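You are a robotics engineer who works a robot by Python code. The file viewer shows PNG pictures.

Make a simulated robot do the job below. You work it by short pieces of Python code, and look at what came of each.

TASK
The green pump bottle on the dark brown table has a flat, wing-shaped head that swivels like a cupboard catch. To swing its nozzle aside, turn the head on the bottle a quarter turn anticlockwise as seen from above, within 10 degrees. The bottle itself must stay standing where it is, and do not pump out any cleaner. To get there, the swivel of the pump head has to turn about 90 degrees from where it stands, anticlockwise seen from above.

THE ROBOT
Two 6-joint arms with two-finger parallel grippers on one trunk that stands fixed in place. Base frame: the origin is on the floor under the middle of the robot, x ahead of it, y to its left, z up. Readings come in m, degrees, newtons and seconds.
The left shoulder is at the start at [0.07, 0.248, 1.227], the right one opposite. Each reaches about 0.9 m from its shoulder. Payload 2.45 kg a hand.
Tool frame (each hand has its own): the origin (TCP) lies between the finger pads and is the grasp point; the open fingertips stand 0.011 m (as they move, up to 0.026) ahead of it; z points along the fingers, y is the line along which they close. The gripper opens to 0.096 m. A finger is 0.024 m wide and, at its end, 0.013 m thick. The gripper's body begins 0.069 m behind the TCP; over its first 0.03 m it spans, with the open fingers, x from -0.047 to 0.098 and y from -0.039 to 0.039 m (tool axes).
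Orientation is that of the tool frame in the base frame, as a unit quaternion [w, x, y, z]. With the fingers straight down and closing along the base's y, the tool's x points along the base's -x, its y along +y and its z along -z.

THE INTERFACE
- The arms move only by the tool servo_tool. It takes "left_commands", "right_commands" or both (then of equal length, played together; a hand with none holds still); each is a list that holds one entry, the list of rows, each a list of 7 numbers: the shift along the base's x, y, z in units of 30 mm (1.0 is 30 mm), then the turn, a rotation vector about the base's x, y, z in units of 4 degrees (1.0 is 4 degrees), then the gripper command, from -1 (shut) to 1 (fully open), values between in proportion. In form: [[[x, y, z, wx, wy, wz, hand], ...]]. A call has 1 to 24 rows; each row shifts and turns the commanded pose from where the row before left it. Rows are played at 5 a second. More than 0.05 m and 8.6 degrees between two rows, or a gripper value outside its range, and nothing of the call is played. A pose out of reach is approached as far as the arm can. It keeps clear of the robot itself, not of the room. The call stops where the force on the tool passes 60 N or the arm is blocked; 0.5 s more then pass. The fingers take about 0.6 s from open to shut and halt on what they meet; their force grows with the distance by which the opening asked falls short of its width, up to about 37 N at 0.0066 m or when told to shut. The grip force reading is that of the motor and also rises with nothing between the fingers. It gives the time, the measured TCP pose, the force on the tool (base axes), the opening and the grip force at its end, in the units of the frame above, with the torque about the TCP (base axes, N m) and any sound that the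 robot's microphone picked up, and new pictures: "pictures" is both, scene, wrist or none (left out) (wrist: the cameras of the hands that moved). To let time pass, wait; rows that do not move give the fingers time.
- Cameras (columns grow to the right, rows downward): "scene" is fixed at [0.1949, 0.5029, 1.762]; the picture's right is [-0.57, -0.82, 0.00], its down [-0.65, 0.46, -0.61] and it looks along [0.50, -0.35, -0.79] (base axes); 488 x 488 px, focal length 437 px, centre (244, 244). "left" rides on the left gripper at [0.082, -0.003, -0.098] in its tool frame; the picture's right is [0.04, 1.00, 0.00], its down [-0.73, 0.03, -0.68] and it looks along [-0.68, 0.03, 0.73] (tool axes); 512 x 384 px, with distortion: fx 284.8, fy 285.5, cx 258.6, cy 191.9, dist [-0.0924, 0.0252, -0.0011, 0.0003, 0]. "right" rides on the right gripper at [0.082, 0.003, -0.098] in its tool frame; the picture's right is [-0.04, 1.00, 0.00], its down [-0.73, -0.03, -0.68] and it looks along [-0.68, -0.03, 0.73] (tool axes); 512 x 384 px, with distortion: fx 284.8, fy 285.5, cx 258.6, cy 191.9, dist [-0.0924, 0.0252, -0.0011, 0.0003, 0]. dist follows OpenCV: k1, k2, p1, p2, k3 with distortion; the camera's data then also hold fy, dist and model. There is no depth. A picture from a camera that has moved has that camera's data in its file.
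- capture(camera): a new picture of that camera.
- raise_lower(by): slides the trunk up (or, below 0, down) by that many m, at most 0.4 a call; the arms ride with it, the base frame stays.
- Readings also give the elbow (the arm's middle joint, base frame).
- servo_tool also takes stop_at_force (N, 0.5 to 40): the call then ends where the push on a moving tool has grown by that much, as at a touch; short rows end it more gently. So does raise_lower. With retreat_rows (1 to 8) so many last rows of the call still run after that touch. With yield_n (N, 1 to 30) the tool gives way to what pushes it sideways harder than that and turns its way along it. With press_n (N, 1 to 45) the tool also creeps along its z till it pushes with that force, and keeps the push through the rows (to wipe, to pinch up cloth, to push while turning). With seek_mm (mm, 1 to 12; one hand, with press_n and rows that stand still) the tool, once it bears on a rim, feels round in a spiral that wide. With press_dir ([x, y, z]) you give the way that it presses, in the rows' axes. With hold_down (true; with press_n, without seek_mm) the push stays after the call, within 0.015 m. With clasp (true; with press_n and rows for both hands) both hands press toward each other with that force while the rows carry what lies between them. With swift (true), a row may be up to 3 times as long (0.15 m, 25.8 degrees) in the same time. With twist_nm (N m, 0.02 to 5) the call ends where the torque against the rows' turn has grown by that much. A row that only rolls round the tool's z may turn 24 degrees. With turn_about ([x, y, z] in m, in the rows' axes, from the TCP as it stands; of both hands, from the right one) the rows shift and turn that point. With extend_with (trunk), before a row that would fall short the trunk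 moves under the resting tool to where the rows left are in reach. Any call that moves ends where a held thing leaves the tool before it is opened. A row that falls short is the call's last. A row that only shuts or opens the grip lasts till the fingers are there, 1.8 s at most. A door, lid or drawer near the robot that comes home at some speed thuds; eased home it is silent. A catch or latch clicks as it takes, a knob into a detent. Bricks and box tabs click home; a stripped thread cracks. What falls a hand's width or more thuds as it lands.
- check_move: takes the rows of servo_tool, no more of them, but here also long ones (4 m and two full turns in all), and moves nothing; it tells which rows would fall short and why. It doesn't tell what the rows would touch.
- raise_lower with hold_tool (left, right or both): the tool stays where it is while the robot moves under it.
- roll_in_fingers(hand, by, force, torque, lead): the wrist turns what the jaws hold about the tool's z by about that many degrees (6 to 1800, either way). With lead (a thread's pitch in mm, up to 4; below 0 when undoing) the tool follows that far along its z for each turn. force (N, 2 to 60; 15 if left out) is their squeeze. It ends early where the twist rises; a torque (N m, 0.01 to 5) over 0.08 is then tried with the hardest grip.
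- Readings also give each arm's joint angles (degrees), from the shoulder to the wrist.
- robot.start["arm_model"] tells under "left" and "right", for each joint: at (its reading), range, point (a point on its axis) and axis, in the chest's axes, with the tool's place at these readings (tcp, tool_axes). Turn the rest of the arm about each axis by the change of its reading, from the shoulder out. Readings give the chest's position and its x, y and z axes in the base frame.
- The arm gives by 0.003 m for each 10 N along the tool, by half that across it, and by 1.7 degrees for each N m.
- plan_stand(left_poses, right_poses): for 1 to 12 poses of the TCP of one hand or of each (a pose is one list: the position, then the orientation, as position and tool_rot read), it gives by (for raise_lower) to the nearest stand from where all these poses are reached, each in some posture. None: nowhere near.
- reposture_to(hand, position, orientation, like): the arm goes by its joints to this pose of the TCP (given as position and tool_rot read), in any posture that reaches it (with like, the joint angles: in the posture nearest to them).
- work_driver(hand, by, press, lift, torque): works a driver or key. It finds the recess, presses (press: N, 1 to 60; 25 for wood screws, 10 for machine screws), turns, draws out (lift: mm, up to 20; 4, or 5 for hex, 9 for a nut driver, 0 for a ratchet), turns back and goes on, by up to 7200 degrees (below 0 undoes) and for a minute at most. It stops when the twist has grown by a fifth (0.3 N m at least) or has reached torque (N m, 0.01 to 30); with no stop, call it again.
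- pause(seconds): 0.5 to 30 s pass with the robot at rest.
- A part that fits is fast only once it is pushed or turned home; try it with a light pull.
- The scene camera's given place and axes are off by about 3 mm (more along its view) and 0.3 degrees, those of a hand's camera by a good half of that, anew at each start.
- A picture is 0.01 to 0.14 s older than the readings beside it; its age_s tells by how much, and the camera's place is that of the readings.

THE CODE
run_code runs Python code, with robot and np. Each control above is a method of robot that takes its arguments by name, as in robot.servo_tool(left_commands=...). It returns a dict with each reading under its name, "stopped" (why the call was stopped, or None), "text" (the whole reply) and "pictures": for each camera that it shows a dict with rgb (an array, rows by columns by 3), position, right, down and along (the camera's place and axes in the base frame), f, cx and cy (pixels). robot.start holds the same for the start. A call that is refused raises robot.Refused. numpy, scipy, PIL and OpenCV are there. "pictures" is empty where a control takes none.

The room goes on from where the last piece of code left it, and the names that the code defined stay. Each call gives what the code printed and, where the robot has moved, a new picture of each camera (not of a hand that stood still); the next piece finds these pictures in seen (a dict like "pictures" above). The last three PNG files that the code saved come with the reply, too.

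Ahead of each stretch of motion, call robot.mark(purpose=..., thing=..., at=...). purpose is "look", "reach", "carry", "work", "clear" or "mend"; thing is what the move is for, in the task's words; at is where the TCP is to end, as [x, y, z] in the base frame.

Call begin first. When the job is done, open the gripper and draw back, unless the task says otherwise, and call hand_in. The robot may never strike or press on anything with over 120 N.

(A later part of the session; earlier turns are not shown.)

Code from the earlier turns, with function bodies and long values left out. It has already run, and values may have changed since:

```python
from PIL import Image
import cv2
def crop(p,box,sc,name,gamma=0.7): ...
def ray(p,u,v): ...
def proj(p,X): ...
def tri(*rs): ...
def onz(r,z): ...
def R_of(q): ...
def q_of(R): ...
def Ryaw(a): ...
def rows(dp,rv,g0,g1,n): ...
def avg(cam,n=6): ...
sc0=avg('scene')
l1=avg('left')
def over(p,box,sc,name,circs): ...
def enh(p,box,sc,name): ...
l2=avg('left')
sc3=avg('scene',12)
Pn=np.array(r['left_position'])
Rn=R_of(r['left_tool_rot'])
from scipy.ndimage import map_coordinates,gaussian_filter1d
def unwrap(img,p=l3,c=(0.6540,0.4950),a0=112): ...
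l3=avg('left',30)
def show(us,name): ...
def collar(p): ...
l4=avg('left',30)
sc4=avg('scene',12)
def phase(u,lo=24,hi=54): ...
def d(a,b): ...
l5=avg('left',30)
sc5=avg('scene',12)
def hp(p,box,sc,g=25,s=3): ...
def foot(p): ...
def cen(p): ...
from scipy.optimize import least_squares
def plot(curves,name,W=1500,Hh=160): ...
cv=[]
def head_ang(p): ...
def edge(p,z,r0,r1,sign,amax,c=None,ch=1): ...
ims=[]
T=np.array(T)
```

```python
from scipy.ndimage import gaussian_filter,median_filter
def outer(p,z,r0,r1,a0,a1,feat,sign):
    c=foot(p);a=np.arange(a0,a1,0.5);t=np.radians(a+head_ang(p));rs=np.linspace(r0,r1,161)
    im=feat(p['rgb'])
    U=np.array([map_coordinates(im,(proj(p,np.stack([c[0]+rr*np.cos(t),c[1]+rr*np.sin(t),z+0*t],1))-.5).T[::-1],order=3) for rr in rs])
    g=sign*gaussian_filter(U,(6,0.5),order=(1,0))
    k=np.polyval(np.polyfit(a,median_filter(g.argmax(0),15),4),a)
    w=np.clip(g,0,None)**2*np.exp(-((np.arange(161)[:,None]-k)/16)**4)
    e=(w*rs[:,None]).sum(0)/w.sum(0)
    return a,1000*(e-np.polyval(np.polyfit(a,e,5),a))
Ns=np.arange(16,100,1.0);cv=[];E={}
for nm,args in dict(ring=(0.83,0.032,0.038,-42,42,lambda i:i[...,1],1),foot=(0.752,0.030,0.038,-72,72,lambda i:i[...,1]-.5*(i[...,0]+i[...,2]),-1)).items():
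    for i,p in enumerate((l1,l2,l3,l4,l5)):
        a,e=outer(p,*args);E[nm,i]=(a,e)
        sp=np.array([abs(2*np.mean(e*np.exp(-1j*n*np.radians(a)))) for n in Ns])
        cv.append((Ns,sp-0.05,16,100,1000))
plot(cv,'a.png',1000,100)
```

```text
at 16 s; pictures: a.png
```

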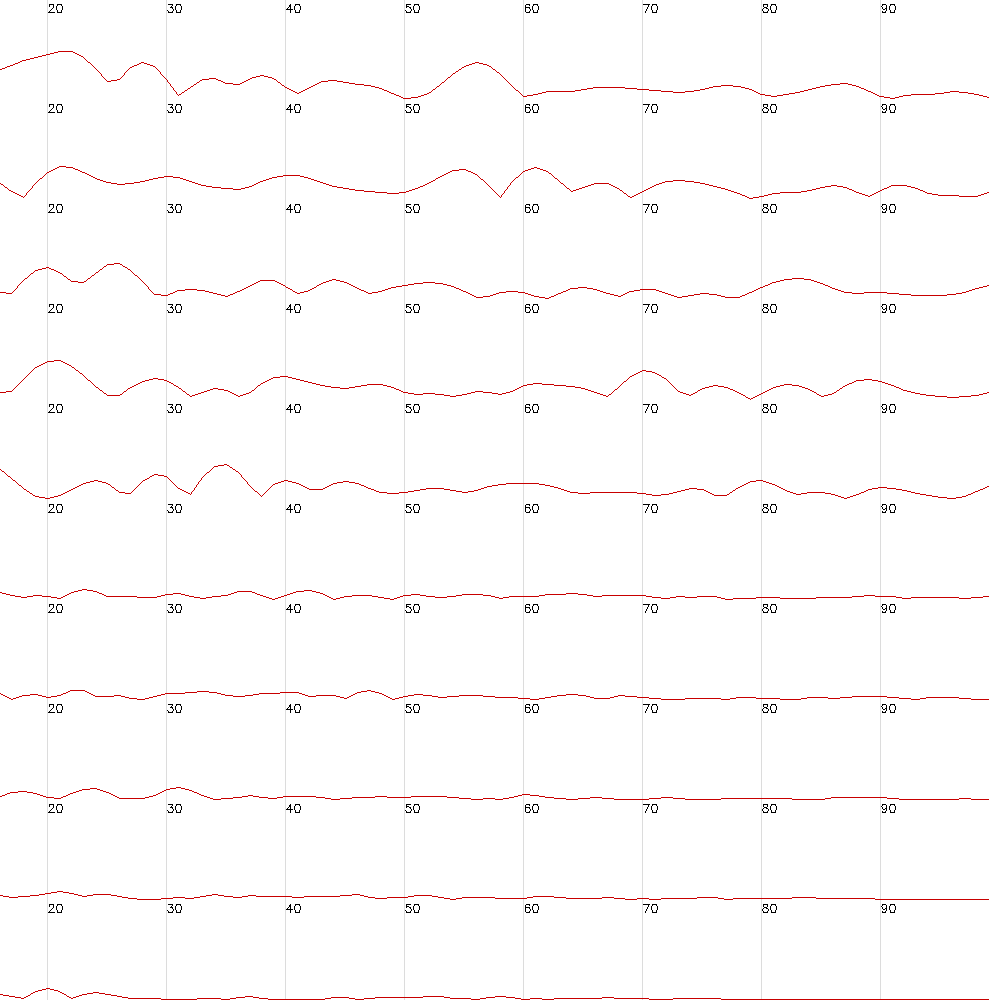

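```python
def ft(n):
    T=[]
    for i in range(n):
        q=robot.pause(seconds=0.5)
        T.append(list(q['left_mean force'])+list(q['left_ft_torque'])+list(q['right_mean force'])+list(q['right_ft_torque']))
    return np.array(T)
T2=ft(12);print(T2[:,:6]);print(T2.mean(0).round(3),T2.std(0).round(3))
# true hand-camera poses from the table's pattern
def ortho(p,z=0.748,res=0.0005,half=0.2):
    xs=np.arange(-half,half,res);X,Y=np.meshgrid(0.654+xs,0.495+xs)
    uv=proj(p,np.stack([X.ravel(),Y.ravel(),z+0*X.ravel()],1))-.5
    return cv2.remap(p['rgb'].astype(np.float32),uv[:,0].reshape(X.shape).astype(np.float32),uv[:,1].reshape(X.shape).astype(np.float32),cv2.INTER_CUBIC)
Image.fromarray(np.clip(np.hstack([ortho(p)[150:650,150:650] for p in(l3,l4,l5)])*3.5,0,255).astype(np.uint8)).save('a.png')
# shift of the bottle's parts in the hand picture
def shift(a,b,box):
    f=lambda p:(lambda g:np.hypot(cv2.Sobel(g,5,1,0),cv2.Sobel(g,5,0,1)))(cv2.GaussianBlur(np.log(p['rgb'][...,1]/(p['rgb'][...,0]+1)+.1).astype(np.float32),(0,0),1))
    A=f(a)[box[1]:box[3],box[0]:box[2]];B=f(b)[box[1]:box[3],box[0]:box[2]]
    return cv2.findTransformECC(A,B,np.eye(2,3,dtype=np.float32),cv2.MOTION_TRANSLATION)[1][:,2].round(2)
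for p in(l2,l4,l5):print(shift(l3,p,(215,8,303,42)))
```

```text
[[-0.56 -0.95  1.34 -0.07 -0.02  0.01]
 [-0.18 -0.73  1.28 -0.06 -0.02  0.  ]
 [-0.26 -0.58  1.28 -0.08 -0.02  0.01]
 [-0.4  -0.87  1.38 -0.07 -0.01  0.01]
 [-0.29 -0.87  1.38 -0.04 -0.02  0.02]
 [-0.8  -0.31  1.52 -0.06 -0.01  0.  ]
 [-0.55 -0.71  1.02 -0.05  0.01  0.  ]
 [-0.46 -0.55  1.44 -0.03 -0.01  0.  ]
 [-0.27 -0.73  1.43 -0.02 -0.04 -0.03]
 [-0.52 -1.11  0.94 -0.04 -0.02  0.01]
 [-0.46 -0.72  1.3  -0.05  0.    0.01]
 [-0.48 -1.3   1.41 -0.04 -0.01  0.04]]
[-0.436 -0.786  1.31  -0.051 -0.014  0.007 -0.071  0.108 -0.073 -0.003
  0.003  0.006] [0.163 0.25  0.163 0.017 0.012 0.015 0.199 0.196 0.193 0.016 0.02  0.026]
[ 1.71 -0.14]
[ 0.23 -0.24]
[ 0.04 -0.39]
at 22 s; pictures: scene, a.png
```

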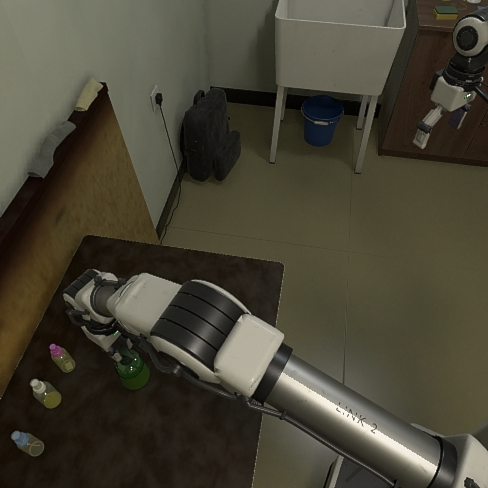

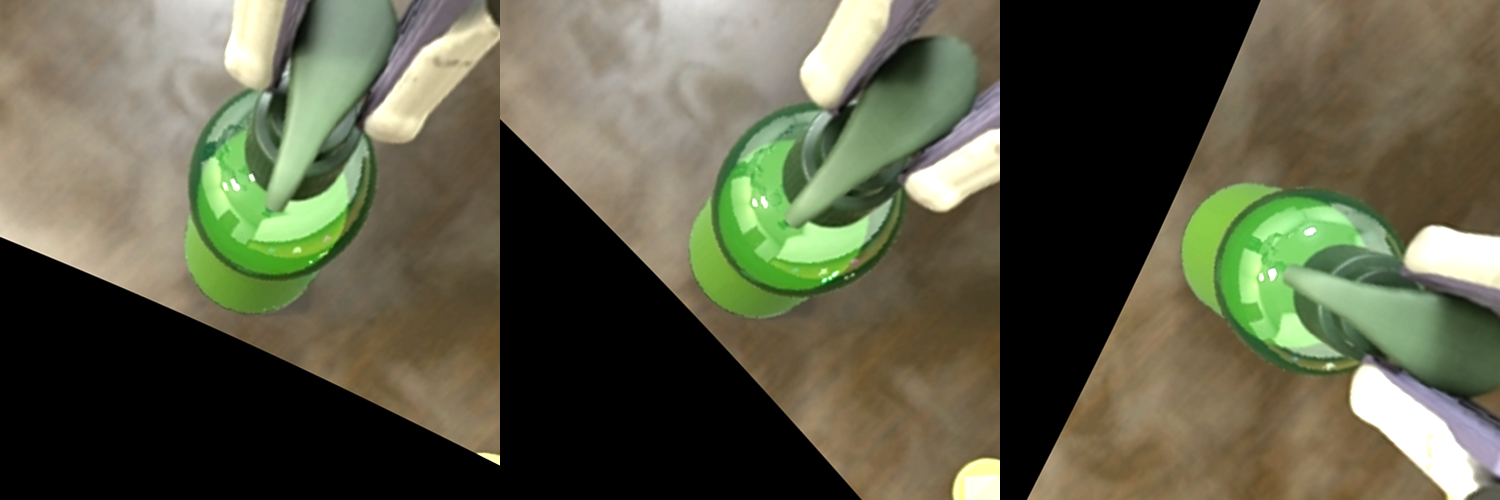

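```python
sc6=avg('scene',12);l6=avg('left',12)
ims=[]
for p in(sc0,sc3,sc4,sc5,sc6):
    im=cv2.resize(np.clip(255*(p['rgb'][335:395,105:155]/130)**0.75,0,255).astype(np.uint8),None,fx=10,fy=10,interpolation=cv2.INTER_CUBIC)
    t=np.linspace(0,2*np.pi,40)
    for (x,y,z,rr) in[(0.6537,0.4958,0.8721,0.0145),(0.6537,0.4958,0.858,0.0148),(0.6537,0.4958,0.752,0.0335)]:
        for u,v in proj(p,np.stack([x+rr*np.cos(t),y+rr*np.sin(t),z+0*t],1)): cv2.circle(im,(int((u-105)*10),int((v-335)*10)),1,(255,0,0),-1)
    ims.append(im)
Image.fromarray(np.vstack([np.hstack(ims[:3]),np.hstack(ims[3:]+[ims[0]*0])])).save('a.png')
print(cen(sc6),shift(l3,l6,(215,8,303,42)))
def band(p):
    o=ortho(p,res=0.001);g=np.log(o.mean(2).clip(1))
    ok=((o[...,0]>=o[...,1]-1)&(o.mean(2)>10)&(o.mean(2)<62)).astype(np.uint8)
    pm=dict(p);m=np.ones((384,512,3));m[:,170:345]=0;m[230:]=0;pm['rgb']=m
    ok&=(ortho(pm,res=0.001)[...,0]>0.9)
    ok=cv2.erode(ok,np.ones((17,17),np.uint8))
    return (cv2.GaussianBlur(g,(0,0),1.5)-cv2.GaussianBlur(g,(0,0),5)),ok
def reg(pa,pb):
    A,ma=band(pa);B,mb=band(pb);y,x=np.nonzero(ma&mb)
    def f(w):
        c,s=np.cos(np.radians(w[2])),np.sin(np.radians(w[2]))
        X=c*(x-200)-s*(y-200)+200+w[0];Y=s*(x-200)+c*(y-200)+200+w[1]
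        return map_coordinates(B,[Y,X],order=1)-A[y,x]
    o=least_squares(f,[.1,.1,.01],loss='soft_l1',f_scale=.02,diff_step=1e-3);return o.x.round(2),len(x),round(float(np.std(o.fun)/np.std(A[y,x])),2)
for a,b in((l2,l3),(l3,l4),(l4,l5),(l3,l5),(l5,l6)):print(reg(a,b))
```

```text
(np.float64(134.22), np.float64(380.11)) [-0.06  0.17]
(array([ 0.93, -1.07,  0.06]), 39697, 0.47)
(array([2.36, 2.24, 0.12]), 21930, 0.43)
numpy/_core/_methods.py:222: RuntimeWarning: Degrees of freedom <= 0 for slice
  ret = _var(a, axis=axis, dtype=dtype, out=out, ddof=ddof,
numpy/_core/_methods.py:180: RuntimeWarning: invalid value encountered in divide
  arrmean = um.true_divide(arrmean, div, out=arrmean,
numpy/_core/_methods.py:214: RuntimeWarning: invalid value encountered in divide
  ret = ret.dtype.type(ret / rcount)
(array([0.1 , 0.1 , 0.01]), 0, nan)
(array([-0.7 ,  5.43,  0.07]), 2150, 0.19)
(array([ 0.1 , -0.02, -0.04]), 38832, 0.14)
at 22 s; pictures: a.png
```

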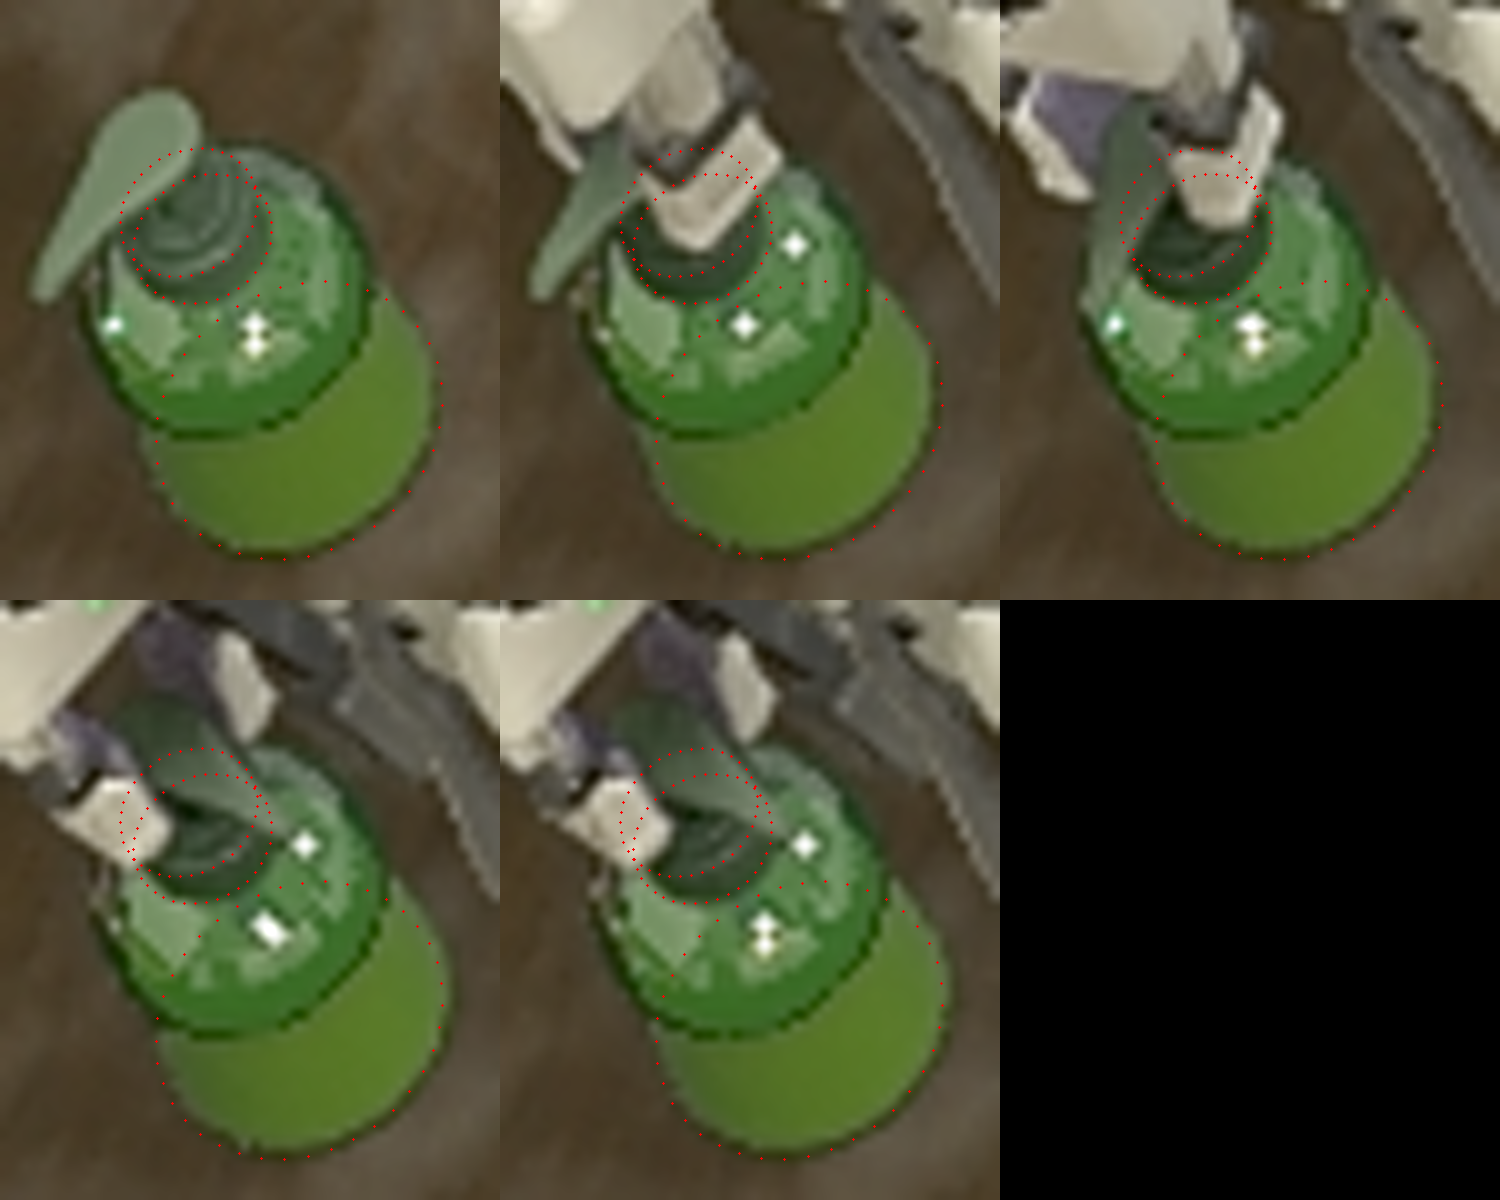

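```python
robot.mark(purpose='work',thing='pump head of the green bottle',at=Pn.tolist())
r=robot.servo_tool(left_commands=[rows([0,0,0],[0,0,4],-0.68,-0.68,3)])
print(r['text'])
T3=ft(8);print(T3[:,:6]);print(T3.mean(0).round(3))
sc7=avg('scene',12);l7=avg('left',12)
print(cen(sc7),shift(l3,l7,(215,8,303,42)),reg(l6,l7))
print((R_of(r['left_tool_rot'])*Rn.inv()).as_rotvec(degrees=True))
```

```text
t: 22.7
left_position: [0.6547, 0.4948, 0.9175]
left_tool_rot: [0.001, -0.228, 0.974, 0.0]
left_ft_force: [0.2, 0.6, 1.7]
left_ft_torque: [0.04, -0.03, 0.03]
left_width: 0.0208
left_grasp_force: 23.6
left_joint angles: [107.8, 25.3, 0.0, 55.9, -9.6, -50.4, 8.4]
left_elbow: [0.4045, 0.4079, 1.2989]
right_position: [0.564, -0.2457, 1.1908]
right_tool_rot: [0.0, 0.001, 1.0, -0.001]
right_ft_force: [-0.3, 0.1, -0.4]
right_ft_torque: [0.01, 0.01, 0.01]
right_width: 0.0963
right_grasp_force: 0.0
right_joint angles: [151.0, 0.0, 0.0, 93.7, 0.0, -57.2, 0.0]
right_elbow: [0.2801, -0.2462, 1.5412]
left joints allow a turn about the tool's z of: [180.0, -160.0]
trunk travel left (down, up): [-0.711, 0.129]
chest position: [0.006, 0.0012, 1.2273]
chest axes: [[1.0, 0.0001, -0.0041], [-0.0001, 1.0, -0.001], [0.0041, 0.001, 1.0]]
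[[-0.97  0.38  1.69  0.05  0.    0.02]
 [-0.39  0.67  1.6   0.08  0.    0.01]
 [-0.96  0.36  1.76  0.08  0.03  0.03]
 [-0.73  0.6   1.39  0.06  0.01  0.  ]
 [-0.22  0.82  0.99  0.06  0.04  0.03]
 [-0.76  0.66  1.54  0.07  0.01  0.01]
 [-0.6   0.59  1.54  0.03  0.04  0.03]
 [-0.68  0.53  1.5   0.06  0.04 -0.03]]
[-0.664  0.576  1.501  0.061  0.021  0.012  0.064  0.096  0.036  0.004
 -0.009 -0.012]
(np.float64(134.4), np.float64(380.09)) [0.1 0.9] (array([ 1.6 , -1.14,  0.03]), 36887, 0.22)
[2.40503724e-02 4.79721333e-02 9.43339205e+01]
at 27 s; pictures: scene, left
```

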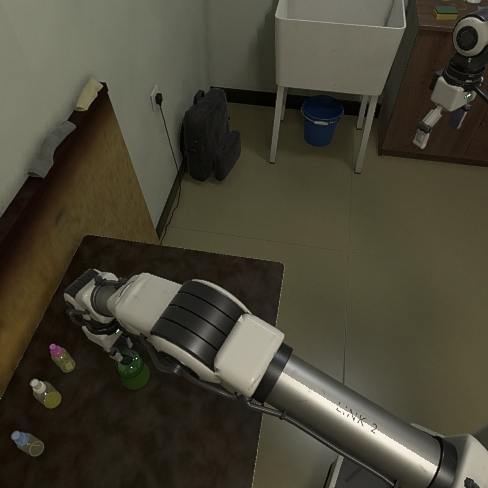

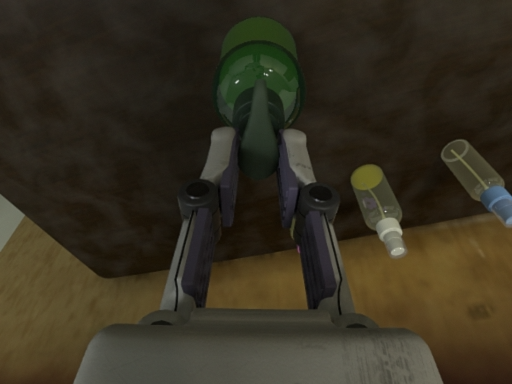

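```python
Pe=np.array(r['left_position'])+[0,0,0.13]
robot.mark(purpose='clear',thing='pump head of the green bottle',at=Pe.tolist())
r=robot.servo_tool(left_commands=[[[0,0,0,0,0,0,g] for g in(-0.5,-0.25,0.1,0.4)]+rows([0,0,0.13],[0,0,0],0.4,1.0,8)])
print(r['text'])
l8=avg('left');sc8=avg('scene')
crop(l8,(190,0,330,130),7,'a.png');crop(sc8,(90,325,170,405),10,'b.png')
print(cen(sc8))
```

```text
t: 30.4
left_position: [0.6531, 0.4955, 1.0466]
left_tool_rot: [0.001, -0.228, 0.974, -0.001]
left_ft_force: [-0.2, -0.9, -0.8]
left_ft_torque: [0.0, 0.02, 0.0]
left_width: 0.0952
left_grasp_force: 0.1
left_joint angles: [122.1, 26.0, 0.0, 59.0, -15.2, -60.9, 11.3]
left_elbow: [0.3779, 0.4148, 1.3795]
right_position: [0.5642, -0.2457, 1.1907]
right_tool_rot: [0.0, 0.001, 1.0, -0.001]
right_ft_force: [-0.8, 0.1, -0.2]
right_ft_torque: [-0.03, 0.0, -0.01]
right_width: 0.0963
right_grasp_force: 0.1
right_joint angles: [150.9, 0.0, 0.0, 93.6, 0.0, -57.2, 0.0]
right_elbow: [0.2812, -0.2491, 1.5419]
left joints allow a turn about the tool's z of: [180.0, -160.0]
trunk travel left (down, up): [-0.711, 0.129]
chest position: [0.0062, 0.0013, 1.2273]
chest axes: [[1.0, 0.0, -0.0043], [0.0, 1.0, -0.001], [0.0043, 0.001, 1.0]]
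(np.float64(134.4), np.float64(380.07))
at 30 s; pictures: scene, left, a.png, b.png
```

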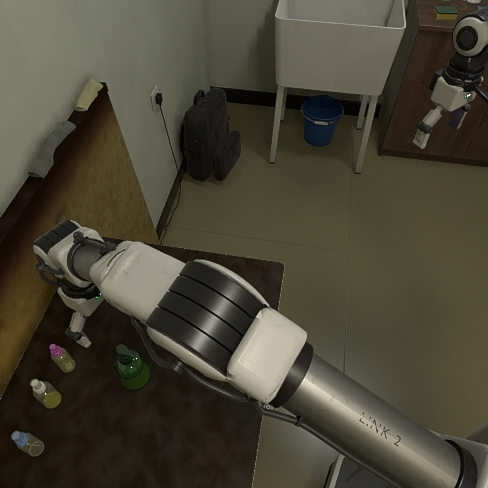

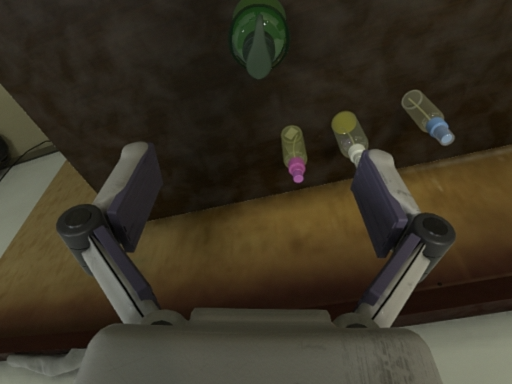

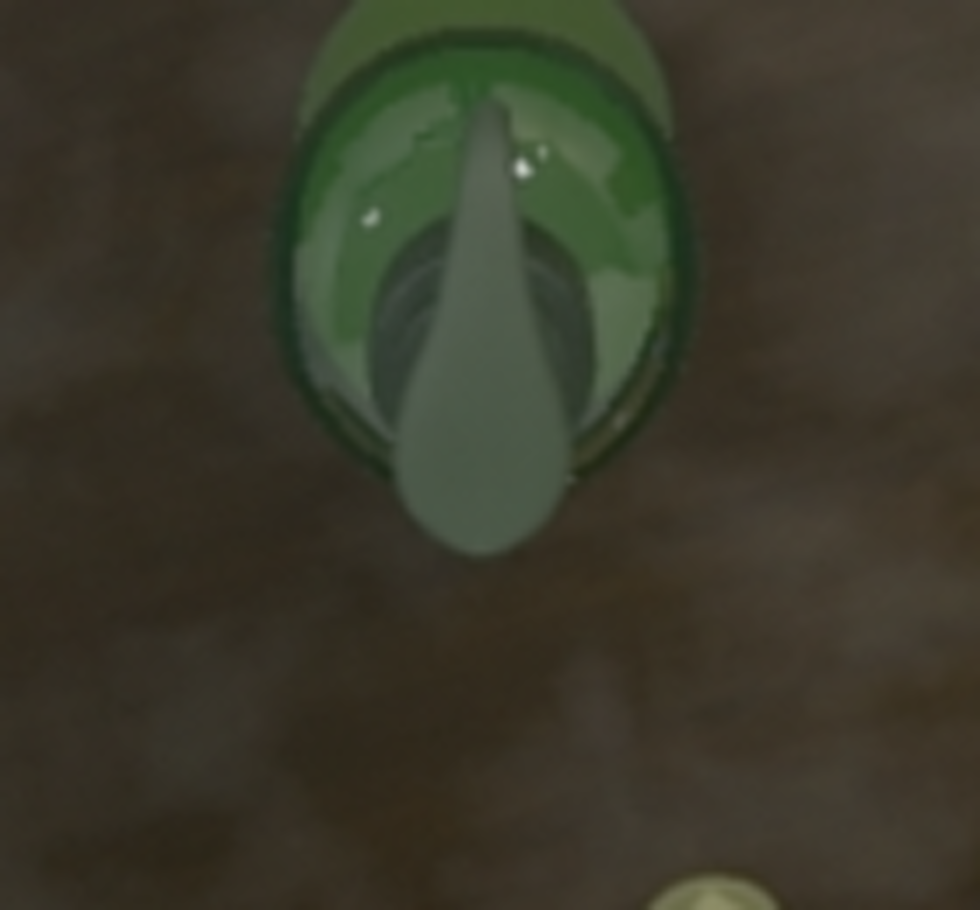

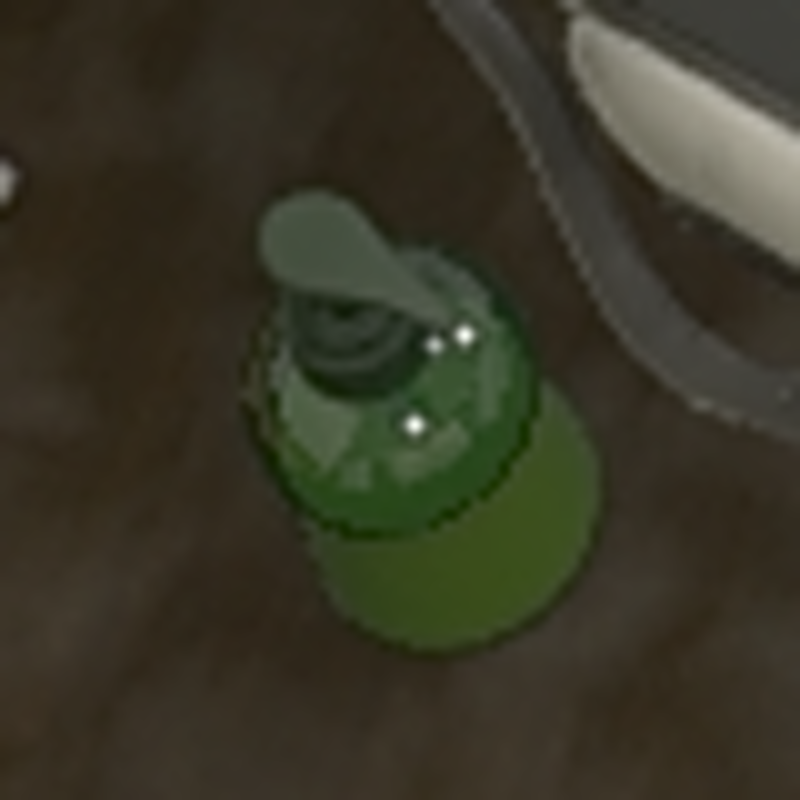

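```python
def az(p,h,t):
    d=onz(ray(p,*t),0.899)-onz(ray(p,*h),0.907);return np.degrees(np.arctan2(d[1],d[0]))%360
a0=az(l1,(130+522/4,20+372/4),(130+521/4,20+116/4));a1=az(l8,(190+483/7,455/7),(190+489/7,105/7))
print(a0,a1,a1-a0)
```

```text
112.56899190523787 207.72825742231916 95.1592655170813
at 30 s; pictures: none, as the robot has not moved
```

Request:
hand_in()

```text
Handed in.
```

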